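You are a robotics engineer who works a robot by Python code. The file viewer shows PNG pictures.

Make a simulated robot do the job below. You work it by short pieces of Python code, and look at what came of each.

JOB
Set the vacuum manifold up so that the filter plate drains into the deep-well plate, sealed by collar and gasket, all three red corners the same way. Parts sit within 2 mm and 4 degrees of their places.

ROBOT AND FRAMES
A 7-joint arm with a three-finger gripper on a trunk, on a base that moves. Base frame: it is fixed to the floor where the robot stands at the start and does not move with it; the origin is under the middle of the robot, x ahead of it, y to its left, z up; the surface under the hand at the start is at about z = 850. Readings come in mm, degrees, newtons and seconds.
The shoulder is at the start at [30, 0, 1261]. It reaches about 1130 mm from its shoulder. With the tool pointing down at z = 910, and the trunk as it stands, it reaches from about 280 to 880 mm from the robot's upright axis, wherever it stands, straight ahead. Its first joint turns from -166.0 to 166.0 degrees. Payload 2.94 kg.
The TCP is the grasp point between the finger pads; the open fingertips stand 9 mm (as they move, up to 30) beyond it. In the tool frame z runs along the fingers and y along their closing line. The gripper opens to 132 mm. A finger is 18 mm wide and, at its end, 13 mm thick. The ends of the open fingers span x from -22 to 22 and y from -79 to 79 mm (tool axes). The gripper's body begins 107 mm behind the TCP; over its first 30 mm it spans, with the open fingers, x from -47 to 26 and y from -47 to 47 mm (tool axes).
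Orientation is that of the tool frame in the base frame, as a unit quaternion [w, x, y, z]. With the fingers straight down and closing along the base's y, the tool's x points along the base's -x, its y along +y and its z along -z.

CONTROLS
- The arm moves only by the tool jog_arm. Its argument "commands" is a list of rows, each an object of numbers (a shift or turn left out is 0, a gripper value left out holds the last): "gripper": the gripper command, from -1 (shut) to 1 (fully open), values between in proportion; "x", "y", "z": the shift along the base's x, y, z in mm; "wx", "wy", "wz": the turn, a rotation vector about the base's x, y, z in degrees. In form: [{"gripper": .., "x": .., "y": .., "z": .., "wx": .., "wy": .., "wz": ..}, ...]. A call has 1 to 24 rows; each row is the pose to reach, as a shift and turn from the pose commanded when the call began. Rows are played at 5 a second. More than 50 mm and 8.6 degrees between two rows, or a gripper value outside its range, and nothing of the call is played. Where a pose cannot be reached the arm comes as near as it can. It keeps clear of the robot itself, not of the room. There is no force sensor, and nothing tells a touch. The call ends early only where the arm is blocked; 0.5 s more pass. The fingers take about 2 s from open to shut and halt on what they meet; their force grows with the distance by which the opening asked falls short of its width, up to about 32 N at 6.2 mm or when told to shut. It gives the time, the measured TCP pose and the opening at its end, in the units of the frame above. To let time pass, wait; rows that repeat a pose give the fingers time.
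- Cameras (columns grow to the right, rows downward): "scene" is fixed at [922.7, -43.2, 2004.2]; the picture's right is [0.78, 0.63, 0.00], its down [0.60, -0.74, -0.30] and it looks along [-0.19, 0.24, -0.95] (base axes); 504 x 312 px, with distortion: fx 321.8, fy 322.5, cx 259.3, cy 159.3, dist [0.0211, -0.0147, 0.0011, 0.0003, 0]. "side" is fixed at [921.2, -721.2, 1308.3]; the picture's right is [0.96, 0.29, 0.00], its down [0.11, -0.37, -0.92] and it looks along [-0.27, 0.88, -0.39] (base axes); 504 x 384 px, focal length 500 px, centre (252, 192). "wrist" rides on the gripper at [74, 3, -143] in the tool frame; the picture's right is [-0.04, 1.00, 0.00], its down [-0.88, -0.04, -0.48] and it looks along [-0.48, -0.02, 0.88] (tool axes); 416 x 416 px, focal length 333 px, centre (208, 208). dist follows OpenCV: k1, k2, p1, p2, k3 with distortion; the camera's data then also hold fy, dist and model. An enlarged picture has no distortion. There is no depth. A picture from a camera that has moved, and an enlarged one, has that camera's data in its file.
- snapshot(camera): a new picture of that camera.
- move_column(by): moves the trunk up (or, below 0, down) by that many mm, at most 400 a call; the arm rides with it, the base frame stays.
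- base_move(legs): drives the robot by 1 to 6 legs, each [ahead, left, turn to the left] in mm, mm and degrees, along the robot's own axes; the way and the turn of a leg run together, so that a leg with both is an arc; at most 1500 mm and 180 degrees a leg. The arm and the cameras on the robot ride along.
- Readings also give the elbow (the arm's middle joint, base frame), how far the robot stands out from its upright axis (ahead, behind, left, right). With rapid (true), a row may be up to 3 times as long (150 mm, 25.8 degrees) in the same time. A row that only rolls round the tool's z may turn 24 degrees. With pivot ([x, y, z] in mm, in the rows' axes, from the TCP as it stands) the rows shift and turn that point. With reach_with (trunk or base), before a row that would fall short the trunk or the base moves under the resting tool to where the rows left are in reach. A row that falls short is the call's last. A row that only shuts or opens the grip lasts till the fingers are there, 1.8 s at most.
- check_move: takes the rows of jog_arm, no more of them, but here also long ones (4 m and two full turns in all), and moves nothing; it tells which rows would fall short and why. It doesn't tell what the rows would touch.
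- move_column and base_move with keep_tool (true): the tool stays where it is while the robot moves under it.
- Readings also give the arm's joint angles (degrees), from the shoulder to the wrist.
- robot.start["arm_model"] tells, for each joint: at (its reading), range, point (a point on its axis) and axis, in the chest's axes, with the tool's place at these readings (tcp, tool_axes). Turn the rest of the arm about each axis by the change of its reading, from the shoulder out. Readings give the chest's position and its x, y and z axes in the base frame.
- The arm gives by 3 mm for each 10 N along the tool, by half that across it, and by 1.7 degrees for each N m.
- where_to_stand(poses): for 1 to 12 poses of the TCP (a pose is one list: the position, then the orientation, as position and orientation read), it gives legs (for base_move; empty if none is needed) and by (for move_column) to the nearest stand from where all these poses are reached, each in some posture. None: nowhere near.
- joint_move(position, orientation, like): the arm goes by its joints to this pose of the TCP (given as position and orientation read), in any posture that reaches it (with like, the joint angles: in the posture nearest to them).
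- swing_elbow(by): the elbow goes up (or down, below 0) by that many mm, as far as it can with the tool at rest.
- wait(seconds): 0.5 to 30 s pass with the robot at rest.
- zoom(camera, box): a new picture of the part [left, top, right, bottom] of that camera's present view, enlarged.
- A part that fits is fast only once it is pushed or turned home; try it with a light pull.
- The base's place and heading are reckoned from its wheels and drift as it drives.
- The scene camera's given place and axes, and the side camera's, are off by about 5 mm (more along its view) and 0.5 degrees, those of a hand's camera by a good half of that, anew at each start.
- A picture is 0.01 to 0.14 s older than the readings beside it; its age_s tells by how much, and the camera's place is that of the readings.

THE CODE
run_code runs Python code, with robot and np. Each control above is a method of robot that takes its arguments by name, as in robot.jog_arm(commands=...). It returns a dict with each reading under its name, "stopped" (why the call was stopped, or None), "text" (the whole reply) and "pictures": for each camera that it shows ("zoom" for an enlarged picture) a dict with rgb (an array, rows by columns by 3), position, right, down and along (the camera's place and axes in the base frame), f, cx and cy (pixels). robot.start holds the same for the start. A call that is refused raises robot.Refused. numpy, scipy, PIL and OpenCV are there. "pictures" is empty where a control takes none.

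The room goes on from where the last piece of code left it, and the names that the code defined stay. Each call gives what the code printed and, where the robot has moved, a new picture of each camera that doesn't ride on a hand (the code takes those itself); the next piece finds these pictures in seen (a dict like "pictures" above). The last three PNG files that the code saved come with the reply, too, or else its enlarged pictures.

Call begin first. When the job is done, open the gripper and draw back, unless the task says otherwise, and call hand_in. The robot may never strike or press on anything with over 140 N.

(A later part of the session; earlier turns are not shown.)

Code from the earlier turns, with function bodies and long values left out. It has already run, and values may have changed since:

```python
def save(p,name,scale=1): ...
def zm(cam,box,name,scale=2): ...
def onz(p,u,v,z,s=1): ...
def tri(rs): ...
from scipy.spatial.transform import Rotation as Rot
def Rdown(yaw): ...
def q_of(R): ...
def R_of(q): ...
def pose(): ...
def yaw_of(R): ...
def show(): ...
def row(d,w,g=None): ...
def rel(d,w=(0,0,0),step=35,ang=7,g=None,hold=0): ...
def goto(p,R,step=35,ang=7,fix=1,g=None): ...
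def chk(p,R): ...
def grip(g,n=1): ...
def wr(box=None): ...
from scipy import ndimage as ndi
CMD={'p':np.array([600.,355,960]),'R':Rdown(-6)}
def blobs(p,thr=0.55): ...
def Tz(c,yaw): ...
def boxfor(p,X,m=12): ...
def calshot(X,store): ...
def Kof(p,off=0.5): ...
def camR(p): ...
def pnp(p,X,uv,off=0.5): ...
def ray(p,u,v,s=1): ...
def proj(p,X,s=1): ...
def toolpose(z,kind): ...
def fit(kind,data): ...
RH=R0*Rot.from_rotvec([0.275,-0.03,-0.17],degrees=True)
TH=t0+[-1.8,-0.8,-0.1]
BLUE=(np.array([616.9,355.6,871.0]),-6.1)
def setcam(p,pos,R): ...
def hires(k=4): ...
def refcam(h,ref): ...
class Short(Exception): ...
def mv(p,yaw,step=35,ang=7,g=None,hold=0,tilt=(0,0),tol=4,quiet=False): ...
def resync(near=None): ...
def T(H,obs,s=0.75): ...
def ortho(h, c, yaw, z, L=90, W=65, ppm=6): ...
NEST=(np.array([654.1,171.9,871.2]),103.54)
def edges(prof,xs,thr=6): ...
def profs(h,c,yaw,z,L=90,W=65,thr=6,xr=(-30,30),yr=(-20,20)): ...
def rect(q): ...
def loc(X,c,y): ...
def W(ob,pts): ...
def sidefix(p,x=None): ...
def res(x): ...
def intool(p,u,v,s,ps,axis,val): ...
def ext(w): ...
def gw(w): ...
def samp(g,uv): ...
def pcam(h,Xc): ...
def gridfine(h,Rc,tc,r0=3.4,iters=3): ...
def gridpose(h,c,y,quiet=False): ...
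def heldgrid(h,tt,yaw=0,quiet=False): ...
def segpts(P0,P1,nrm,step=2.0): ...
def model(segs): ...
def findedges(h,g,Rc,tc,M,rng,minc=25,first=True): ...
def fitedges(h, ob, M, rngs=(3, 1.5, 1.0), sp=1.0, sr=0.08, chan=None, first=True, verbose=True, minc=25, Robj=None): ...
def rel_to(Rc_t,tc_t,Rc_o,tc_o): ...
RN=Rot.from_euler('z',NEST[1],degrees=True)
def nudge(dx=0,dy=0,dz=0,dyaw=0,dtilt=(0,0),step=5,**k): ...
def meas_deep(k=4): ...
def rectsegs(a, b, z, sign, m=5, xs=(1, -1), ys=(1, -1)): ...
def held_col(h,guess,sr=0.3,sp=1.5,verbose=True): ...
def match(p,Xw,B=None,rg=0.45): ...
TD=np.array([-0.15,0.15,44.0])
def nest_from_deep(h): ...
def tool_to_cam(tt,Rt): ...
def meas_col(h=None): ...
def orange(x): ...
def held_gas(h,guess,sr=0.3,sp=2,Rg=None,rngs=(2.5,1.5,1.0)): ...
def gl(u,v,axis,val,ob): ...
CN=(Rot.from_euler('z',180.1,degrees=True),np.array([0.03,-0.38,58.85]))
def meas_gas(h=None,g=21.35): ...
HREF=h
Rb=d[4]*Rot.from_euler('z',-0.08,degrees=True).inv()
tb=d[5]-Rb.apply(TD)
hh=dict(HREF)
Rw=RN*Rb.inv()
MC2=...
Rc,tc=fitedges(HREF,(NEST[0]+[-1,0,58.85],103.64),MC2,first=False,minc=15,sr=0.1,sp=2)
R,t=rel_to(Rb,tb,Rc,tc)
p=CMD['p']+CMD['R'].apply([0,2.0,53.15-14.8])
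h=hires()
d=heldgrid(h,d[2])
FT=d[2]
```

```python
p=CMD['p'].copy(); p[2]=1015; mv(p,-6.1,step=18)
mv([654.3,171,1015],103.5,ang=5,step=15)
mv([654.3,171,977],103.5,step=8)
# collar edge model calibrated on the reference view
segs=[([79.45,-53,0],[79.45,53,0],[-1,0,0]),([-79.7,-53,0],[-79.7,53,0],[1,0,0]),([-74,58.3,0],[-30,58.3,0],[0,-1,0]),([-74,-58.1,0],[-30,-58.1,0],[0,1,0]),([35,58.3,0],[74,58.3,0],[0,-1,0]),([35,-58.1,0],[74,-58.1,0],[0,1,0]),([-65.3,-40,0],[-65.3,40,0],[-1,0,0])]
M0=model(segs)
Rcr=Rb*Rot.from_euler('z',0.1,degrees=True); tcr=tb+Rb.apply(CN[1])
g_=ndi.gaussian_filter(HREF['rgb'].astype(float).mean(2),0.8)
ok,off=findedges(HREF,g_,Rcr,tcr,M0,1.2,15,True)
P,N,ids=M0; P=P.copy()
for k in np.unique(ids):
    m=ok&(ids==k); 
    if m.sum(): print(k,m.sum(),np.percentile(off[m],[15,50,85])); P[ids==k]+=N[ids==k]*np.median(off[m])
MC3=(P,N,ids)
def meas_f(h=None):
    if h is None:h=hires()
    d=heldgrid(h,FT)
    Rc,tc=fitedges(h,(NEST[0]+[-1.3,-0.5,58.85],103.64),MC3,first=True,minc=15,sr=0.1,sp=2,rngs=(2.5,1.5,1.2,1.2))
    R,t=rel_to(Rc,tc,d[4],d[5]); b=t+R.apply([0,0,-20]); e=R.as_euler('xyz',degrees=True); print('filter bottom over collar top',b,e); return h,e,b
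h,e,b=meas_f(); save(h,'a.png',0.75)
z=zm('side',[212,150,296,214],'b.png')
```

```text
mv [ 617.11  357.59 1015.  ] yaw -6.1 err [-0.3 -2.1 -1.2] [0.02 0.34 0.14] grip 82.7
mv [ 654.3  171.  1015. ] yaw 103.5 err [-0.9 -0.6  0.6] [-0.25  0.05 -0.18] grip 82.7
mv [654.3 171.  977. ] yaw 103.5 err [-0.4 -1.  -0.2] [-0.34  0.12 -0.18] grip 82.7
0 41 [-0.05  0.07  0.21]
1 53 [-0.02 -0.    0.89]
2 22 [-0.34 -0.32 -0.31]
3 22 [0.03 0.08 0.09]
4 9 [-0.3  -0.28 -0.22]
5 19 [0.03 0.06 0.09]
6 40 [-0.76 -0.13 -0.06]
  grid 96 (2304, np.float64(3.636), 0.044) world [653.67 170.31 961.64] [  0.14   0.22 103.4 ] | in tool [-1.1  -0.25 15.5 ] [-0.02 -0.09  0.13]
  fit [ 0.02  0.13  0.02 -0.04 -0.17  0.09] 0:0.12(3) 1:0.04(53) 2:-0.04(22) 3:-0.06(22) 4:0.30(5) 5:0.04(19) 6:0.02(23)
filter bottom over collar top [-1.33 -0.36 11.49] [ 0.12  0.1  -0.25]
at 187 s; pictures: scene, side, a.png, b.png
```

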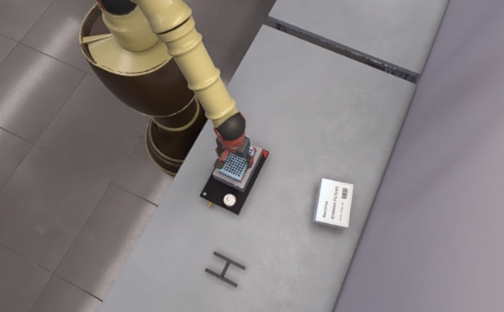

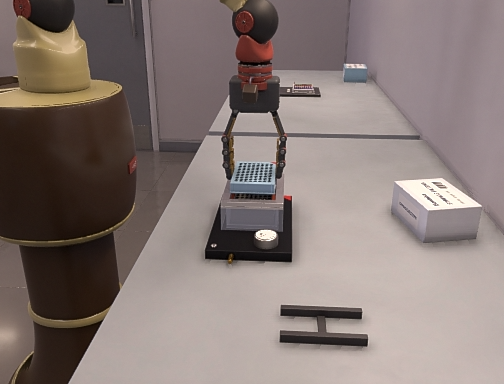

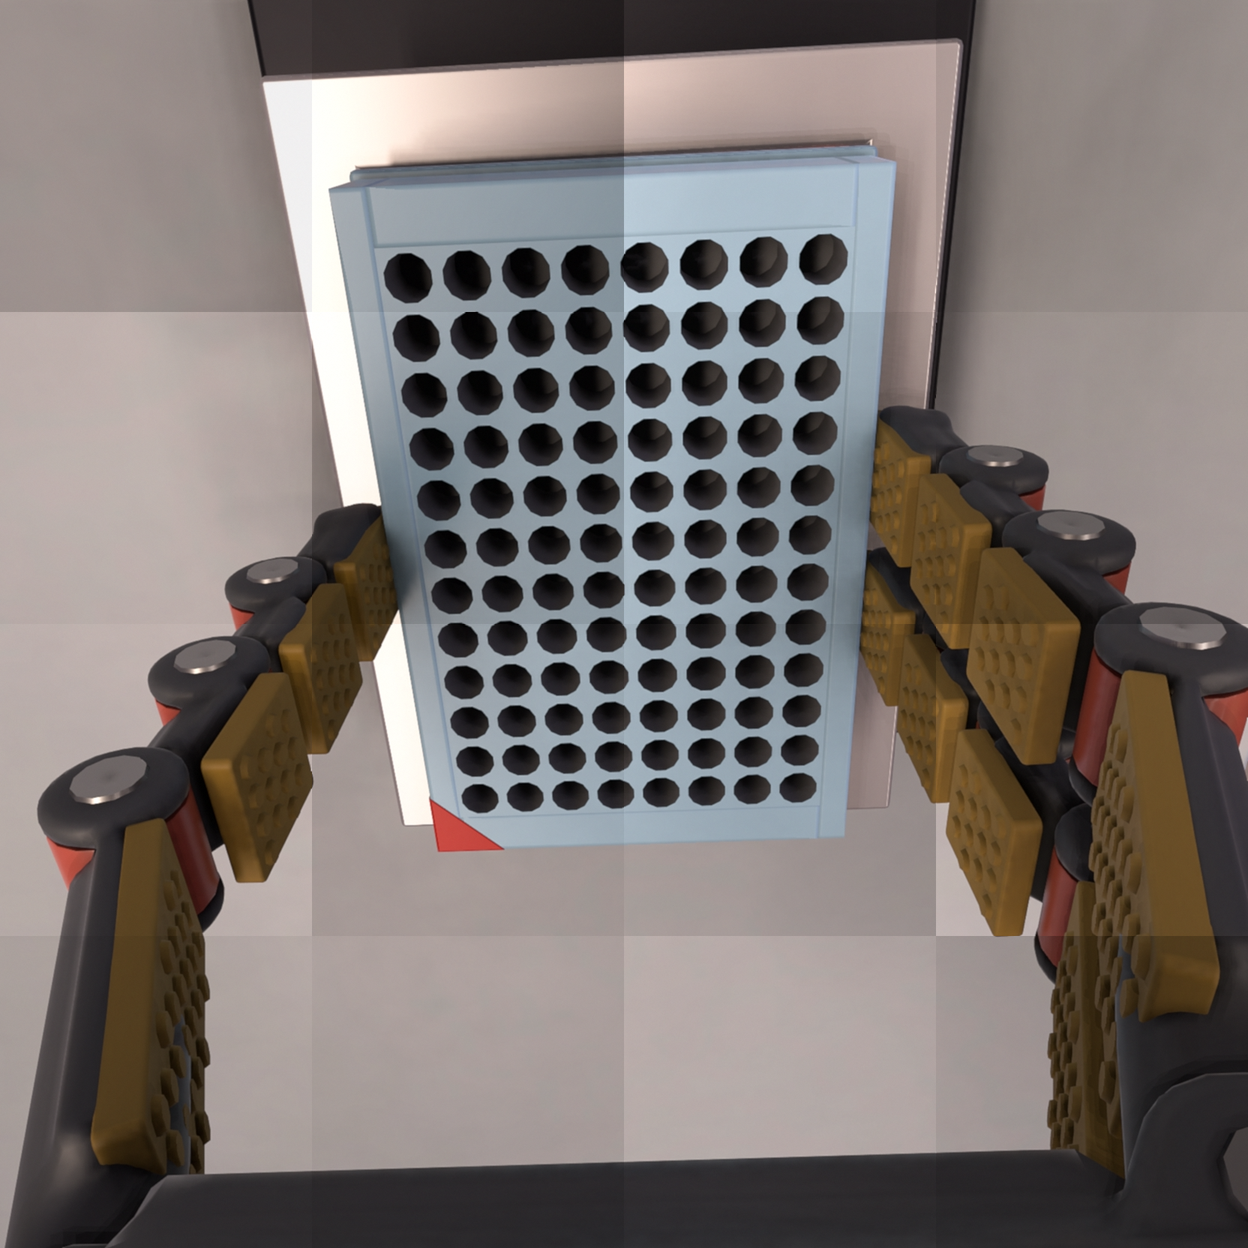

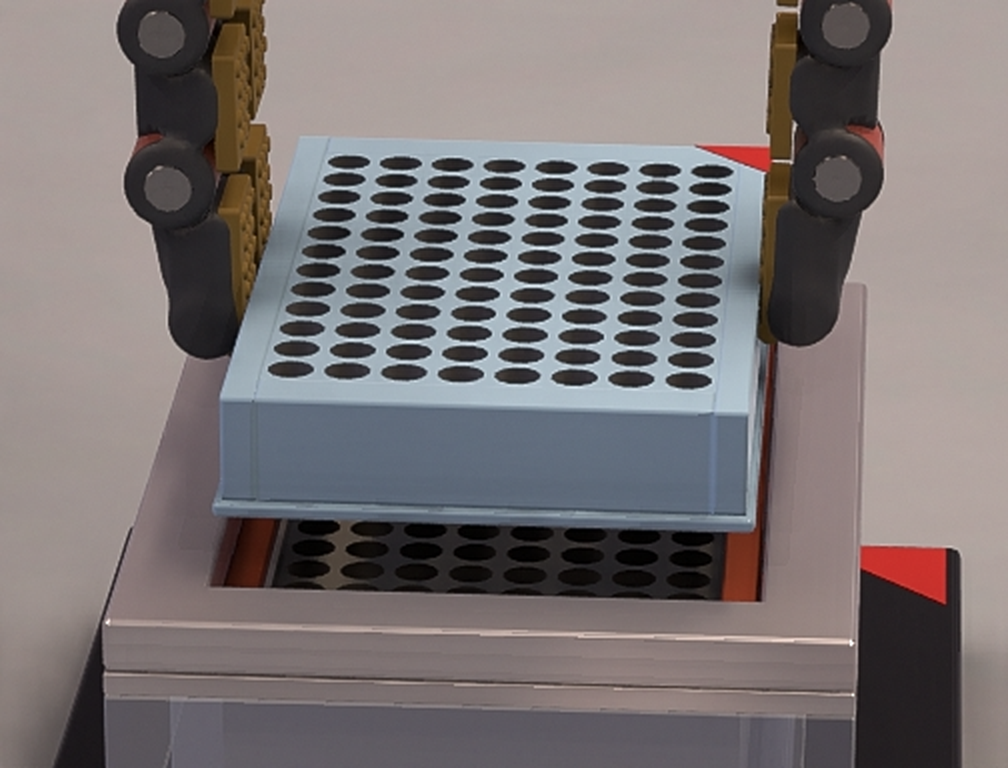

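```python
nudge(-b[0],-b[1]+0.1,-(b[2]-2),0.25,step=2); h,e,b=meas_f()
for it in range(3):
    if max(abs(b[0]),abs(b[1]))<0.4: break
    nudge(-b[0]*0.7,-b[1]*0.7,0,0,step=1.5); h,e,b=meas_f()
save(h,'a.png',0.75)
z=zm('side',[222,160,286,209],'b.png')
```

```text
mv [653.54 172.18 967.51] yaw 103.8 err [ 0.7 -2.2 -0.4] [-0.2   0.3   0.06] grip 82.7
  grid 96 (2304, np.float64(3.637), 0.044) world [653.09 170.55 951.51] [  0.25   0.02 103.94] | in tool [-1.1  -0.25 15.51] [-0.02 -0.09  0.13]
  fit [ 0.01 -0.12  0.11 -0.42  0.02  0.05] 0:-0.15(27) 1:0.03(53) 2:0.05(22) 3:0.02(22) 4:0.68(7) 5:0.05(19) 6:0.10(37)
filter bottom over collar top [-0.48 -0.02  1.41] [0.24 0.14 0.19]
mv [653.45 172.5  967.51] yaw 103.8 err [-0.6 -0.1  0.8] [-0.18  0.14  0.06] grip 82.7
  grid 96 (2304, np.float64(3.637), 0.044) world [652.53 173.08 952.21] [  0.17   0.02 103.91] | in tool [-1.1  -0.25 15.51] [-0.03 -0.09  0.13]
  fit [ 0.01  0.07 -0.    1.69 -0.97  0.25] 0:0.02(5) 1:0.03(53) 2:-0.03(22) 3:-0.02(22) 4:0.38(3) 5:0.01(18) 6:0.03(40)
filter bottom over collar top [-0.01  0.89  1.9 ] [ 0.15 -0.05  0.27]
mv [654.05 172.66 967.51] yaw 103.8 err [-1.3 -1.4 -0.4] [-0.2   0.3   0.06] grip 82.7
  grid 96 (2304, np.float64(3.637), 0.044) world [652.51 172.12 952.04] [  0.21   0.05 103.94] | in tool [-1.1  -0.25 15.51] [-0.03 -0.09  0.13]
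  fit [0.02 0.03 0.06 0.79 0.01 0.16] 0:-0.78(10) 1:0.04(53) 2:-0.00(22) 3:-0.02(22) 4:-0.48(3) 5:0.01(19) 6:0.04(40)
filter bottom over collar top [-0.04  0.17  1.83] [0.19 0.02 0.24]
at 189 s; pictures: scene, side, a.png, b.png
```

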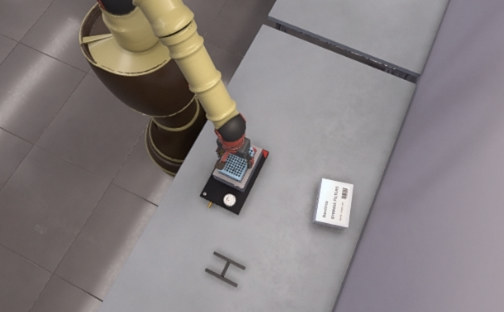

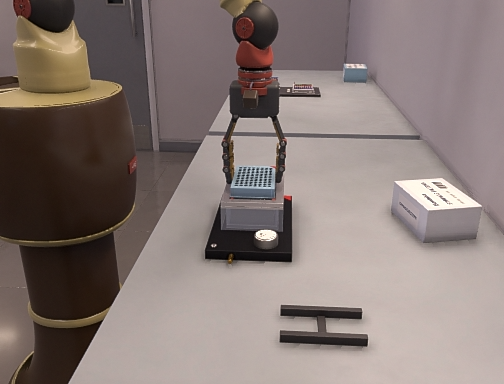

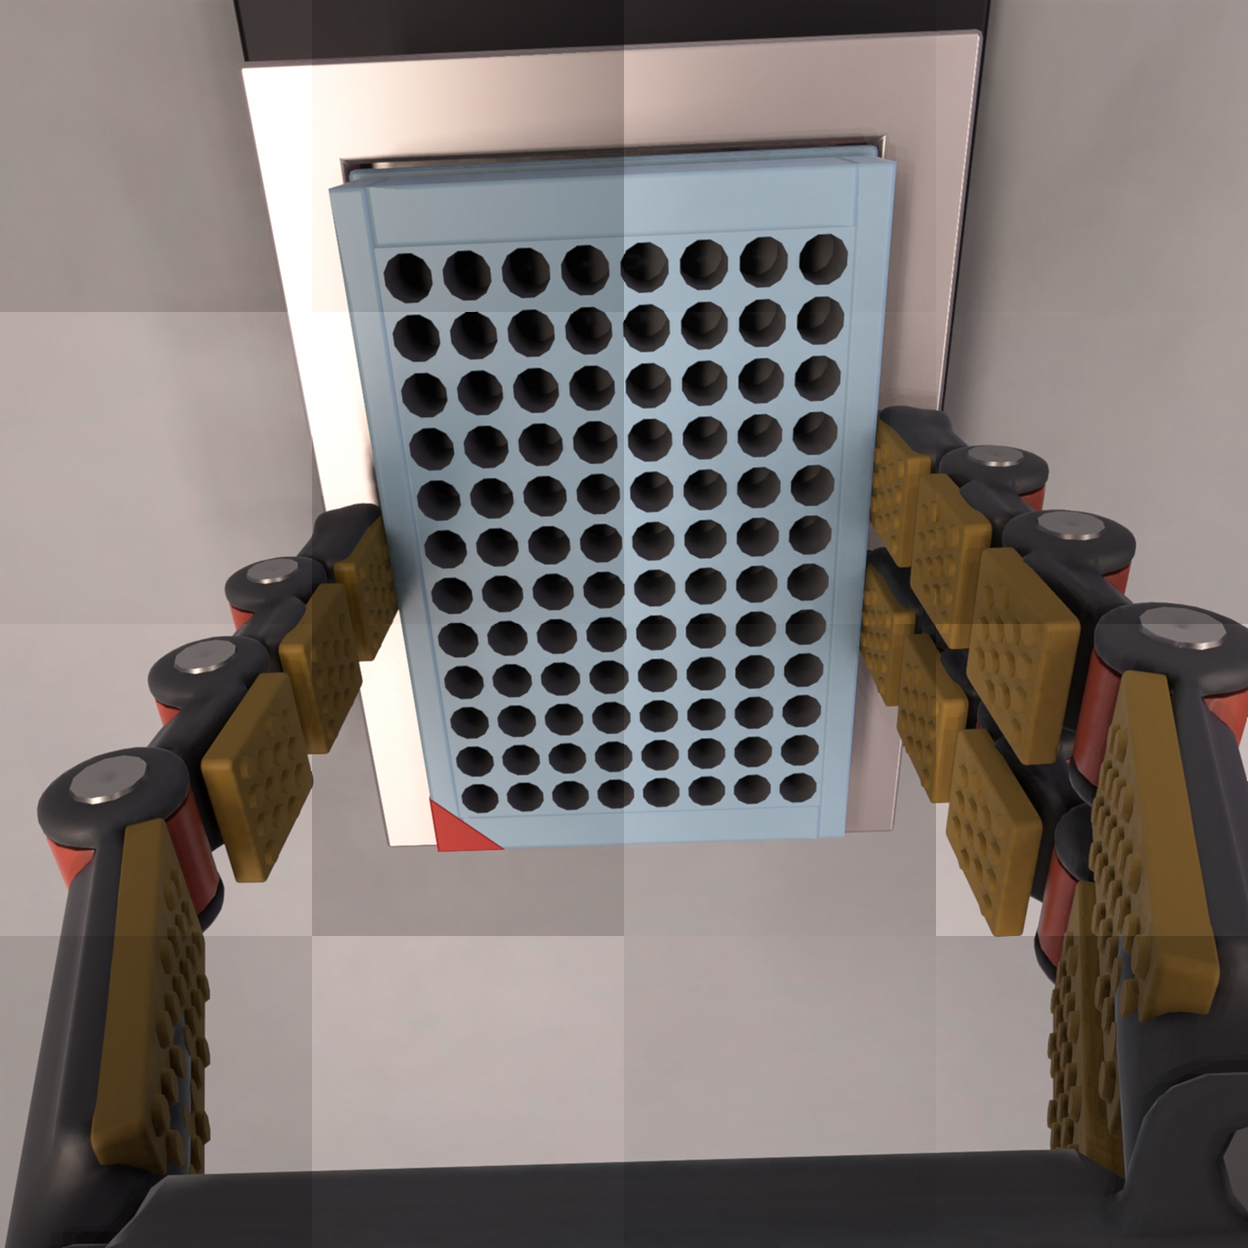

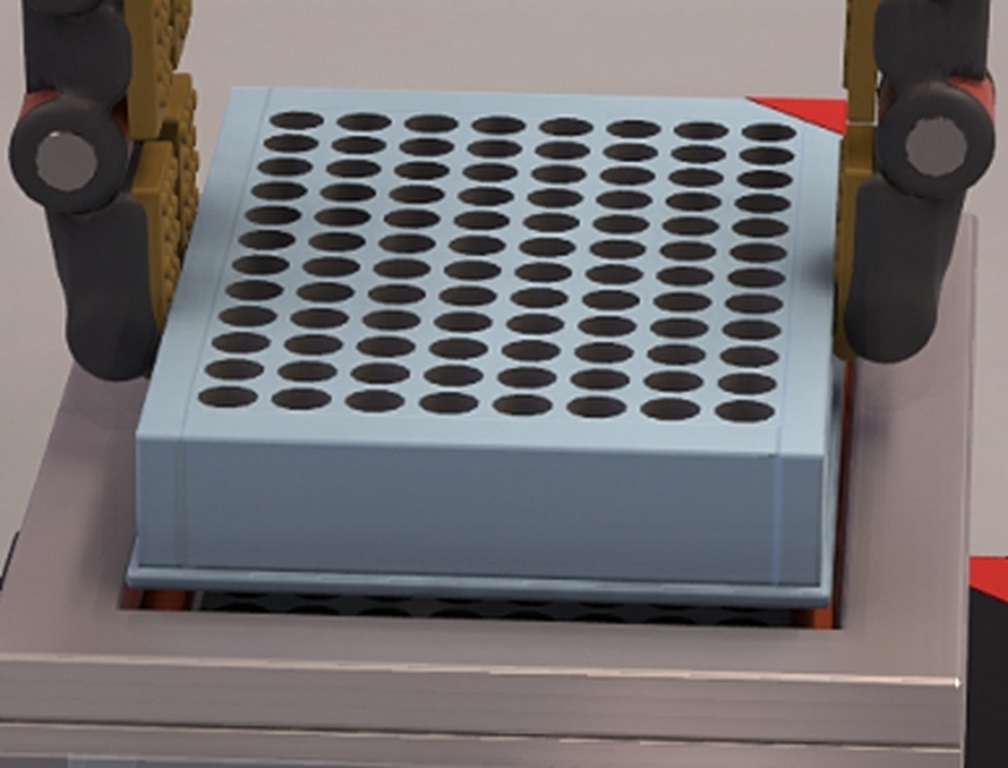

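```python
nudge(0,-0.05,-4.3,-0.12,step=1.2); h,e,b=meas_f()
save(h,'a.png',0.6)
z=zm('side',[222,160,286,209],'b.png')
```

```text
mv [654.1  172.67 963.21] yaw 103.6 err [-1.   0.9 -0.5] [-0.18  0.14  0.18] grip 82.7
  grid 96 (2304, np.float64(3.637), 0.044) world [652.78 173.07 947.8 ] [  0.16   0.04 103.87] | in tool [-1.1  -0.25 15.51] [-0.02 -0.09  0.13]
  fit [ 0.    0.07 -0.02  0.93 -0.53  0.19] 0:0.01(13) 1:-0.00(53) 2:-0.03(22) 3:-0.01(22) 4:0.38(3) 5:0.01(19) 6:-0.38(40)
filter bottom over collar top [ 0.68  0.21 -2.44] [ 0.15 -0.03  0.25]
at 190 s; pictures: scene, side, a.png, b.png
```

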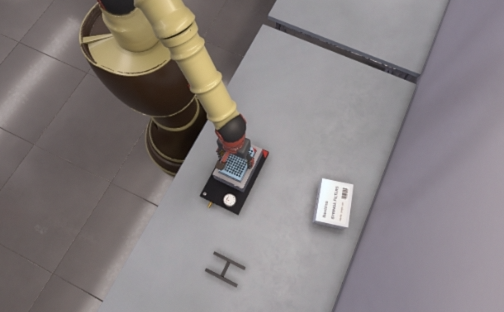

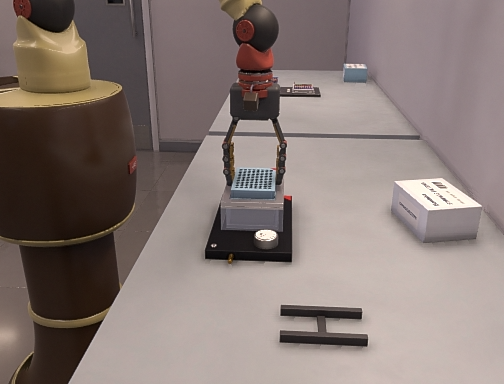

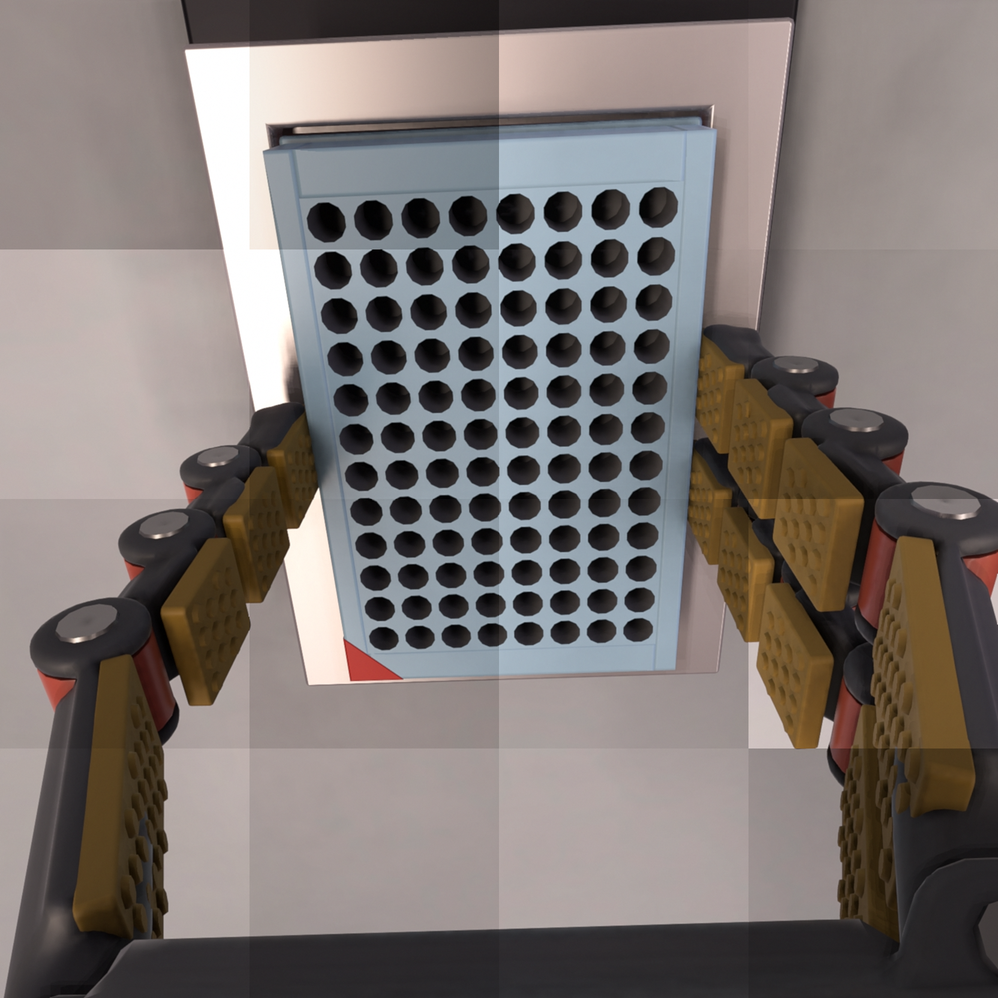

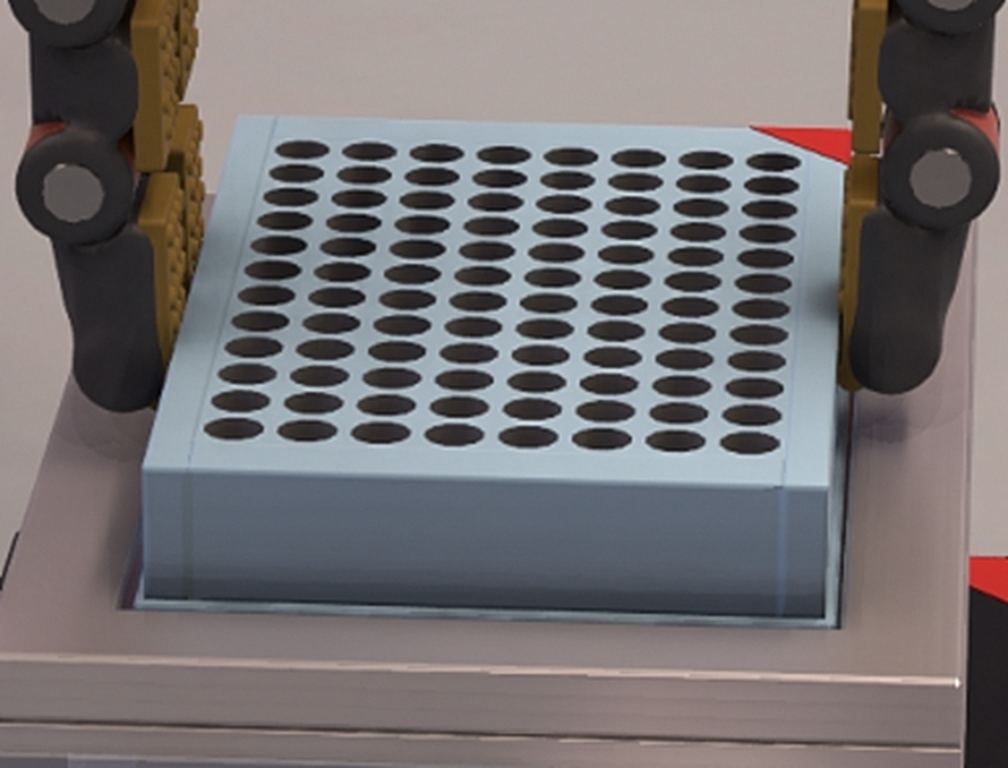

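```python
nudge(-0.5,0.1,-3.4,0,step=1.2); h,e,b=meas_f()
if b[2]<-4.4:
    print(grip(gw(88),2)); print(grip(gw(104),2))
    nudge(0,0,25,step=6)
    FT=FT+[0,0,24.5]
    h,e,b=meas_f()
save(h,'a.png',0.6)
z=zm('side',[222,160,286,209],'b.png')
```

```text
mv [654.12 172.16 959.81] yaw 103.6 err [-1.3 -0.3  1.4] [-0.09  0.07  0.18] grip 82.7
  grid 96 (2304, np.float64(3.638), 0.044) world [653.21 172.85 945.93] [ -0.02   0.06 103.95] | in tool [-1.1  -0.24 15.5 ] [-0.04 -0.05  0.13]
  fit [-0.03 -0.11  0.1   1.02 -0.99  0.25] 0:-0.05(22) 1:-0.01(53) 2:0.08(22) 3:0.02(22) 4:-0.74(4) 5:0.03(19) 6:0.01(40)
filter bottom over collar top [ 0.25  0.25 -4.37] [0.02 0.18 0.2 ]
at 191 s; pictures: scene, side, a.png, b.png
```

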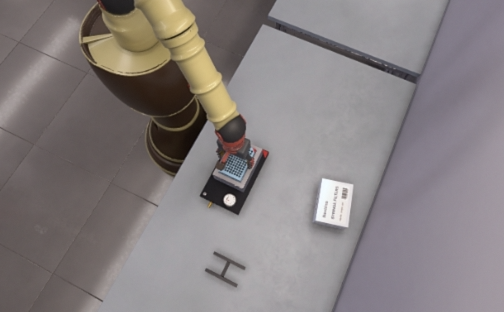

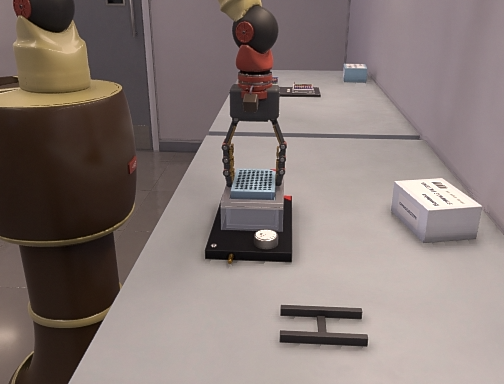

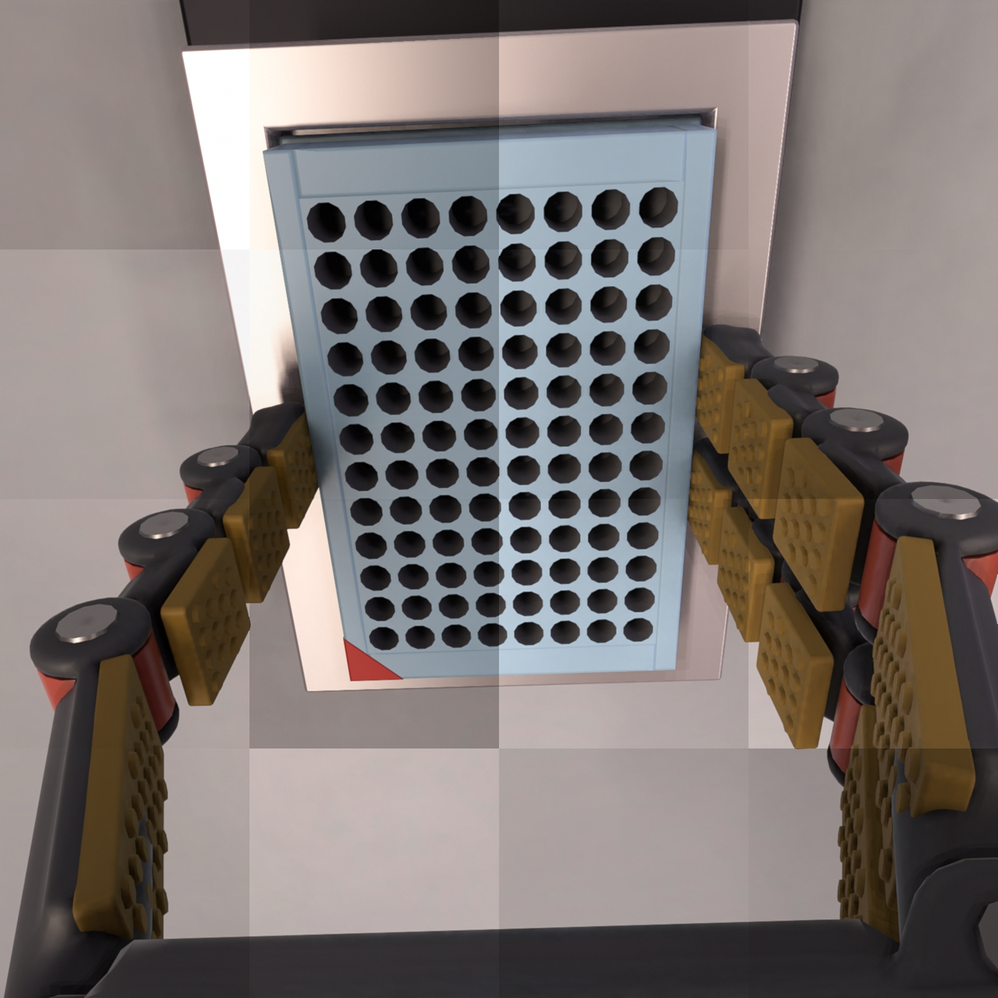

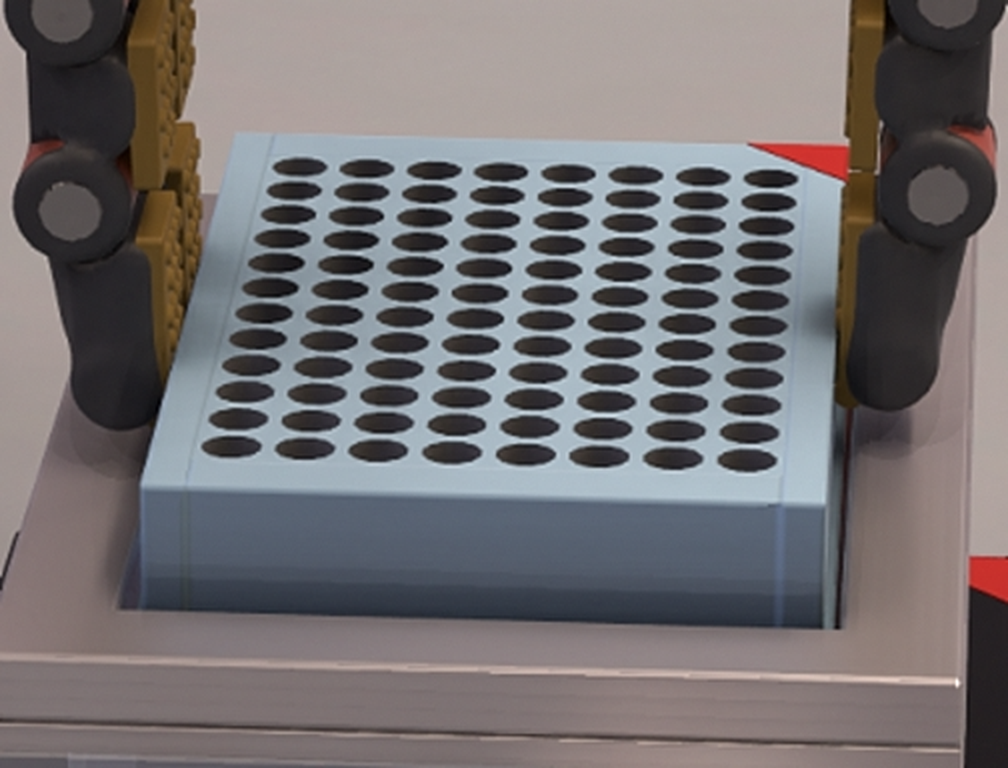

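```python
print(grip(gw(88),2)); print(grip(gw(104),2))
nudge(0,0,25,step=6)
FT=FT+[0,0,23.5]
h,e,b=meas_f()
save(h,'a.png',0.6)
z=zm('side',[212,160,296,234],'b.png')
```

```text
88.0
103.8
mv [654.12 172.16 984.81] yaw 103.6 err [-0.3  0.3  1. ] [-0.02  0.16  0.18] grip 103.8
  grid 96 (2304, np.float64(3.624), 0.039) world [653.1  173.16 945.7 ] [ -0.05   0.07 103.93] | in tool [-1.6  -0.4  39.78] [-0.19  0.06  0.14]
  fit [ 0.02  0.1   0.01  1.33 -0.77  0.54] 0:0.04(26) 1:0.03(53) 2:-0.02(22) 3:-0.04(22) 4:-0.06(13) 5:-0.00(19) 6:-0.02(40)
filter bottom over collar top [ 0.29  0.04 -4.89] [-0.08 -0.03  0.27]
at 195 s; pictures: scene, side, a.png, b.png
```

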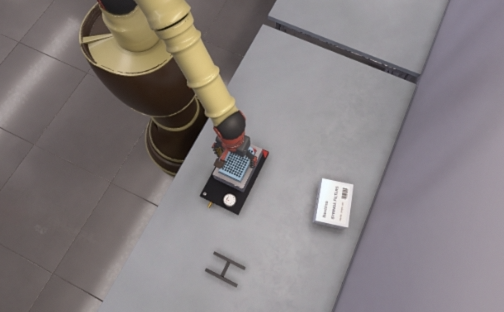

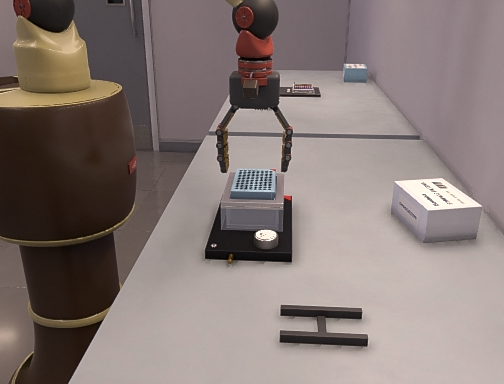

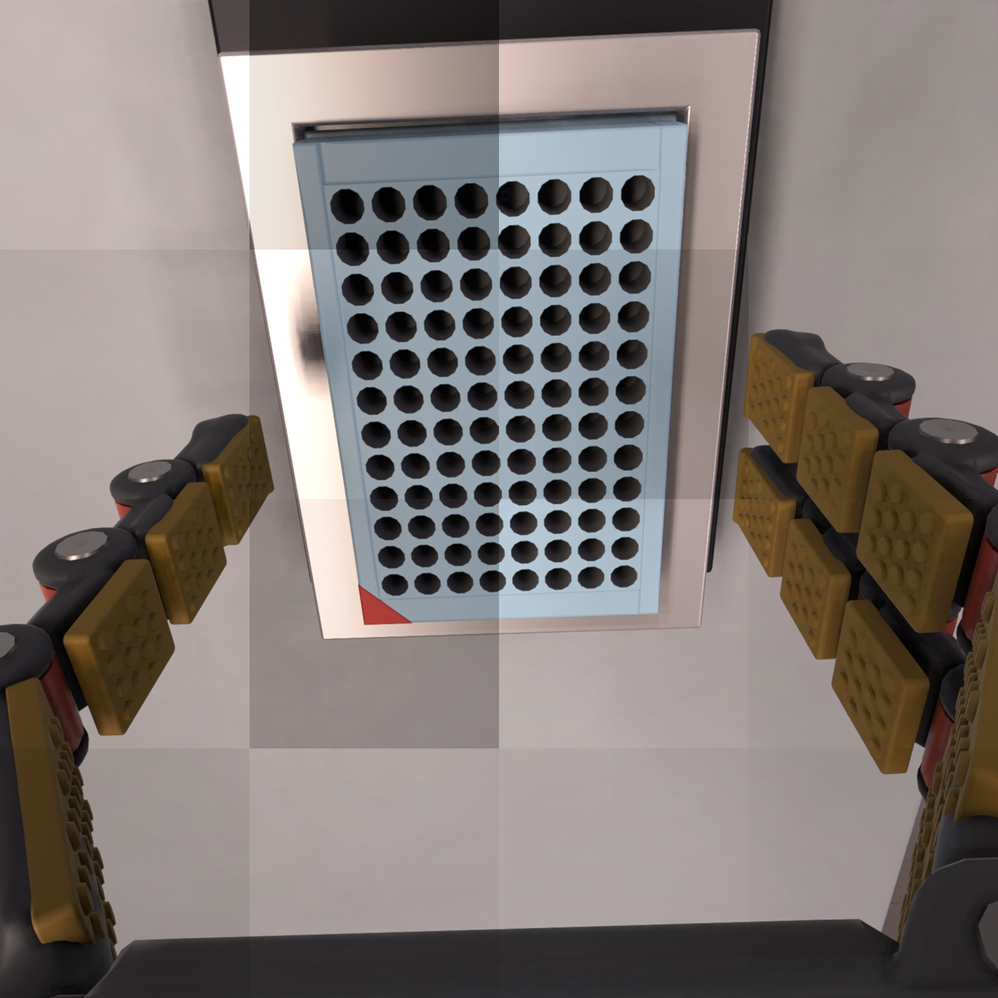

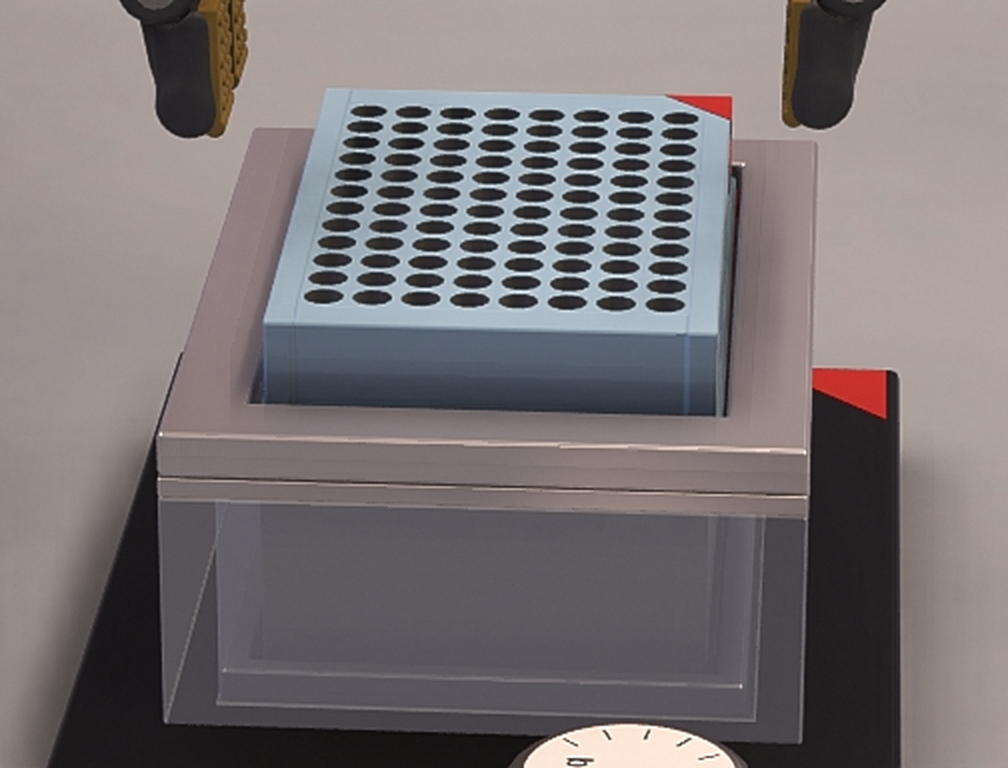

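```python
mv(CMD['p']+[0,0,70],103.6,step=20,g=1)
mv([520,140,1080],13.5,tilt=(0,0))
w=wr(); X=W(NEST,[[100,78,-20],[-160,78,-20],[100,-78,75],[-160,-78,0]])
z=wr(boxfor(w,X,10)); save(z,'a.png',2.4)
mv([500,150,1190],13.5)
r=robot.wait(seconds=2); print(r['text'])
zm('scene',[180,125,290,220],'b.png'); z=zm('side',[195,155,315,275],'c.png')
```

```text
mv [ 654.12  172.16 1054.81] yaw 103.6 err [-1.5 -0.1  0.5] [-0.02  0.16  0.21] grip 131.8
mv [ 520.  140. 1080.] yaw 13.5 err [-2.  -1.   0.7] [-0.01  0.11 -0.06] grip 131.8
mv [ 500.  150. 1190.] yaw 13.5 err [-1.4 -1.2  1. ] [0.2  0.25 0.05] grip 131.8
clock: 202.6
position: [499.0, 148.8, 1190.7]
orientation: [-0.003, -0.118, 0.993, 0.002]
grip_width: 131.8
joint angles: [33.2, -12.9, 28.7, 112.4, 0.0, 52.0, -33.7]
elbow: [168.3, 270.5, 1684.6]
trunk travel left (down, up): [-325.0, 215.0]
robot x, y, heading: [90.8, 278.6, 13.0]
stands out: [434.0, 274.0, 274.0, 308.0]
chest position: [91.5, 279.6, 1259.1]
chest axes: [[0.9739, 0.2271, -0.0024], [-0.2271, 0.9739, 0.0003], [0.0024, 0.0003, 1.0]]
at 203 s; pictures: scene, side, a.png, b.png, c.png
```

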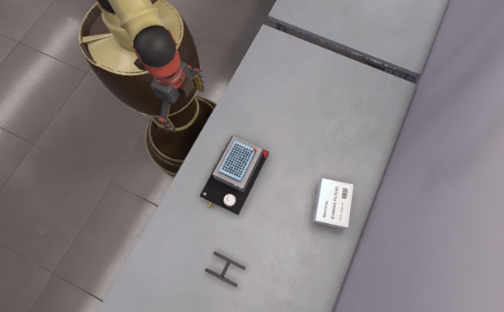

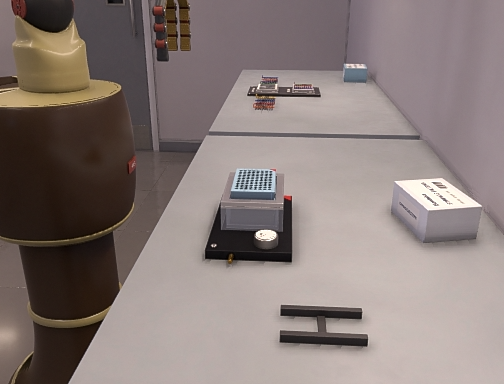

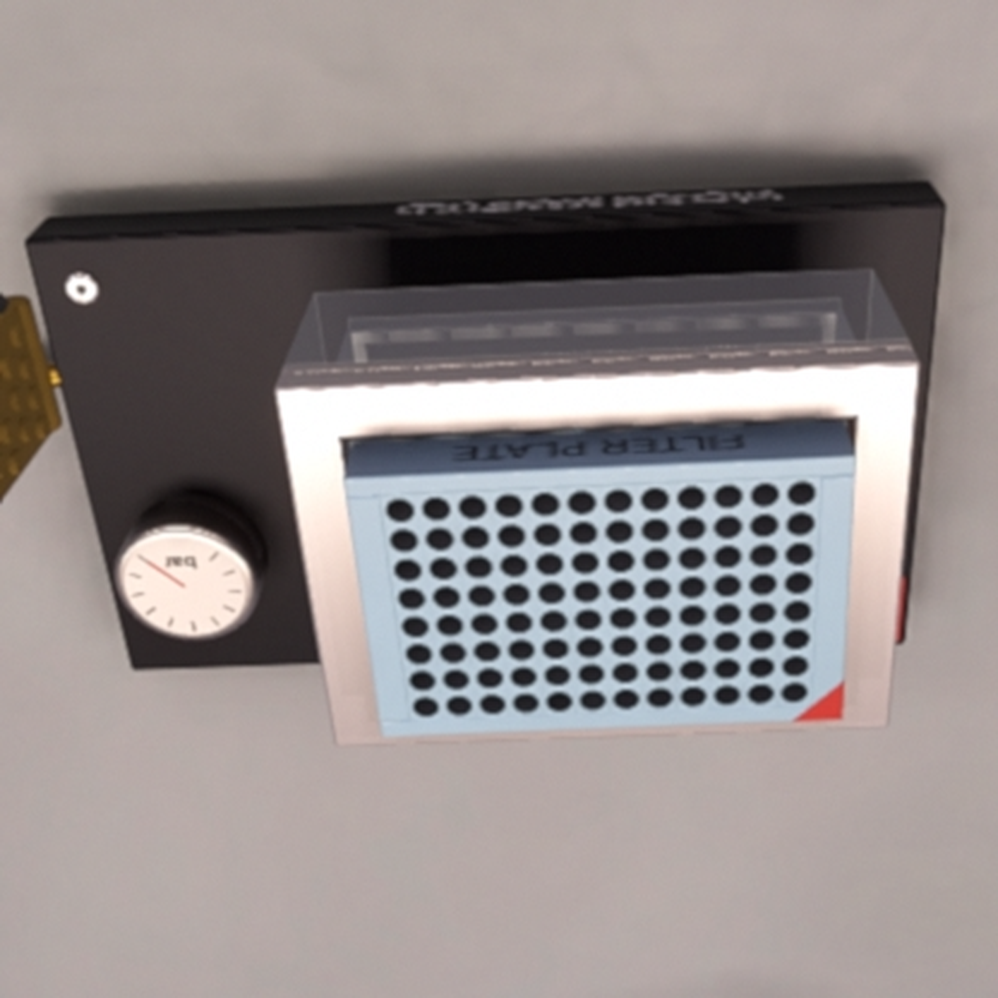

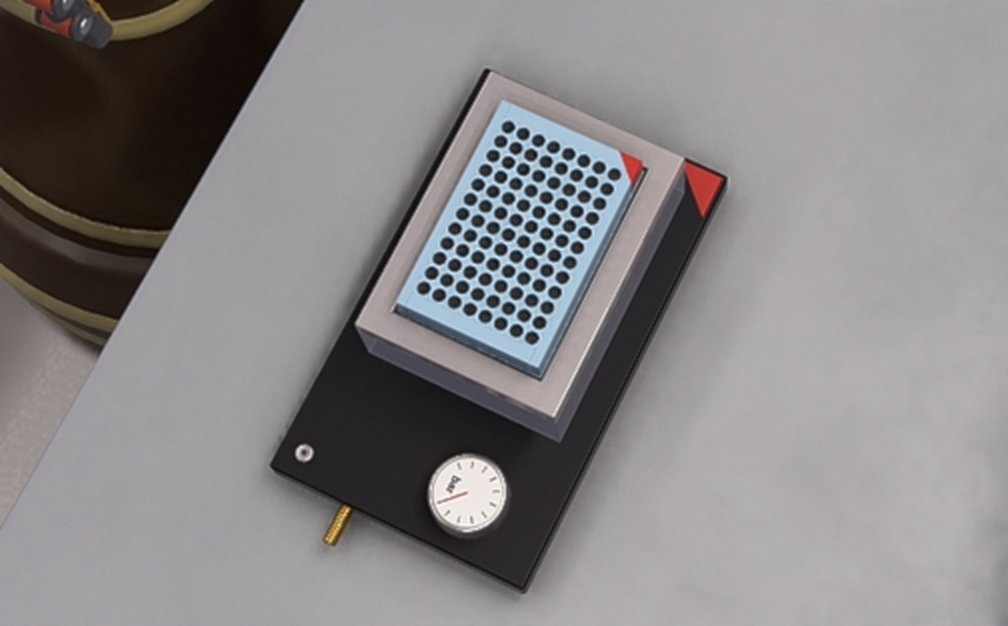

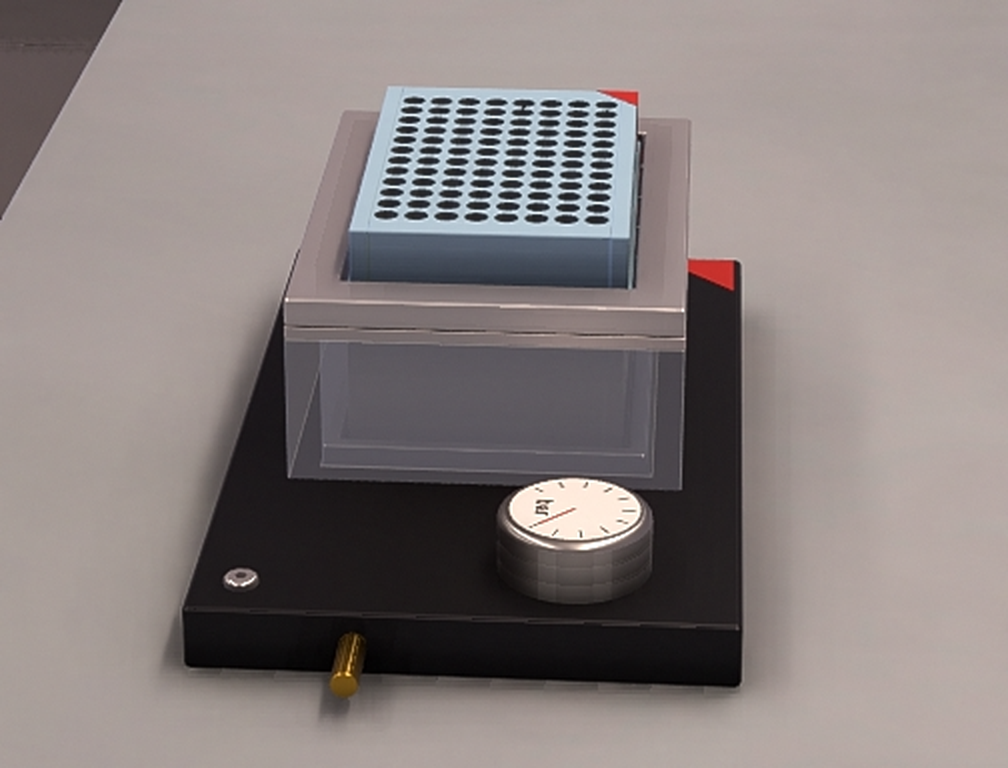

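Request:
hand_in()

```text
Handed in.
```

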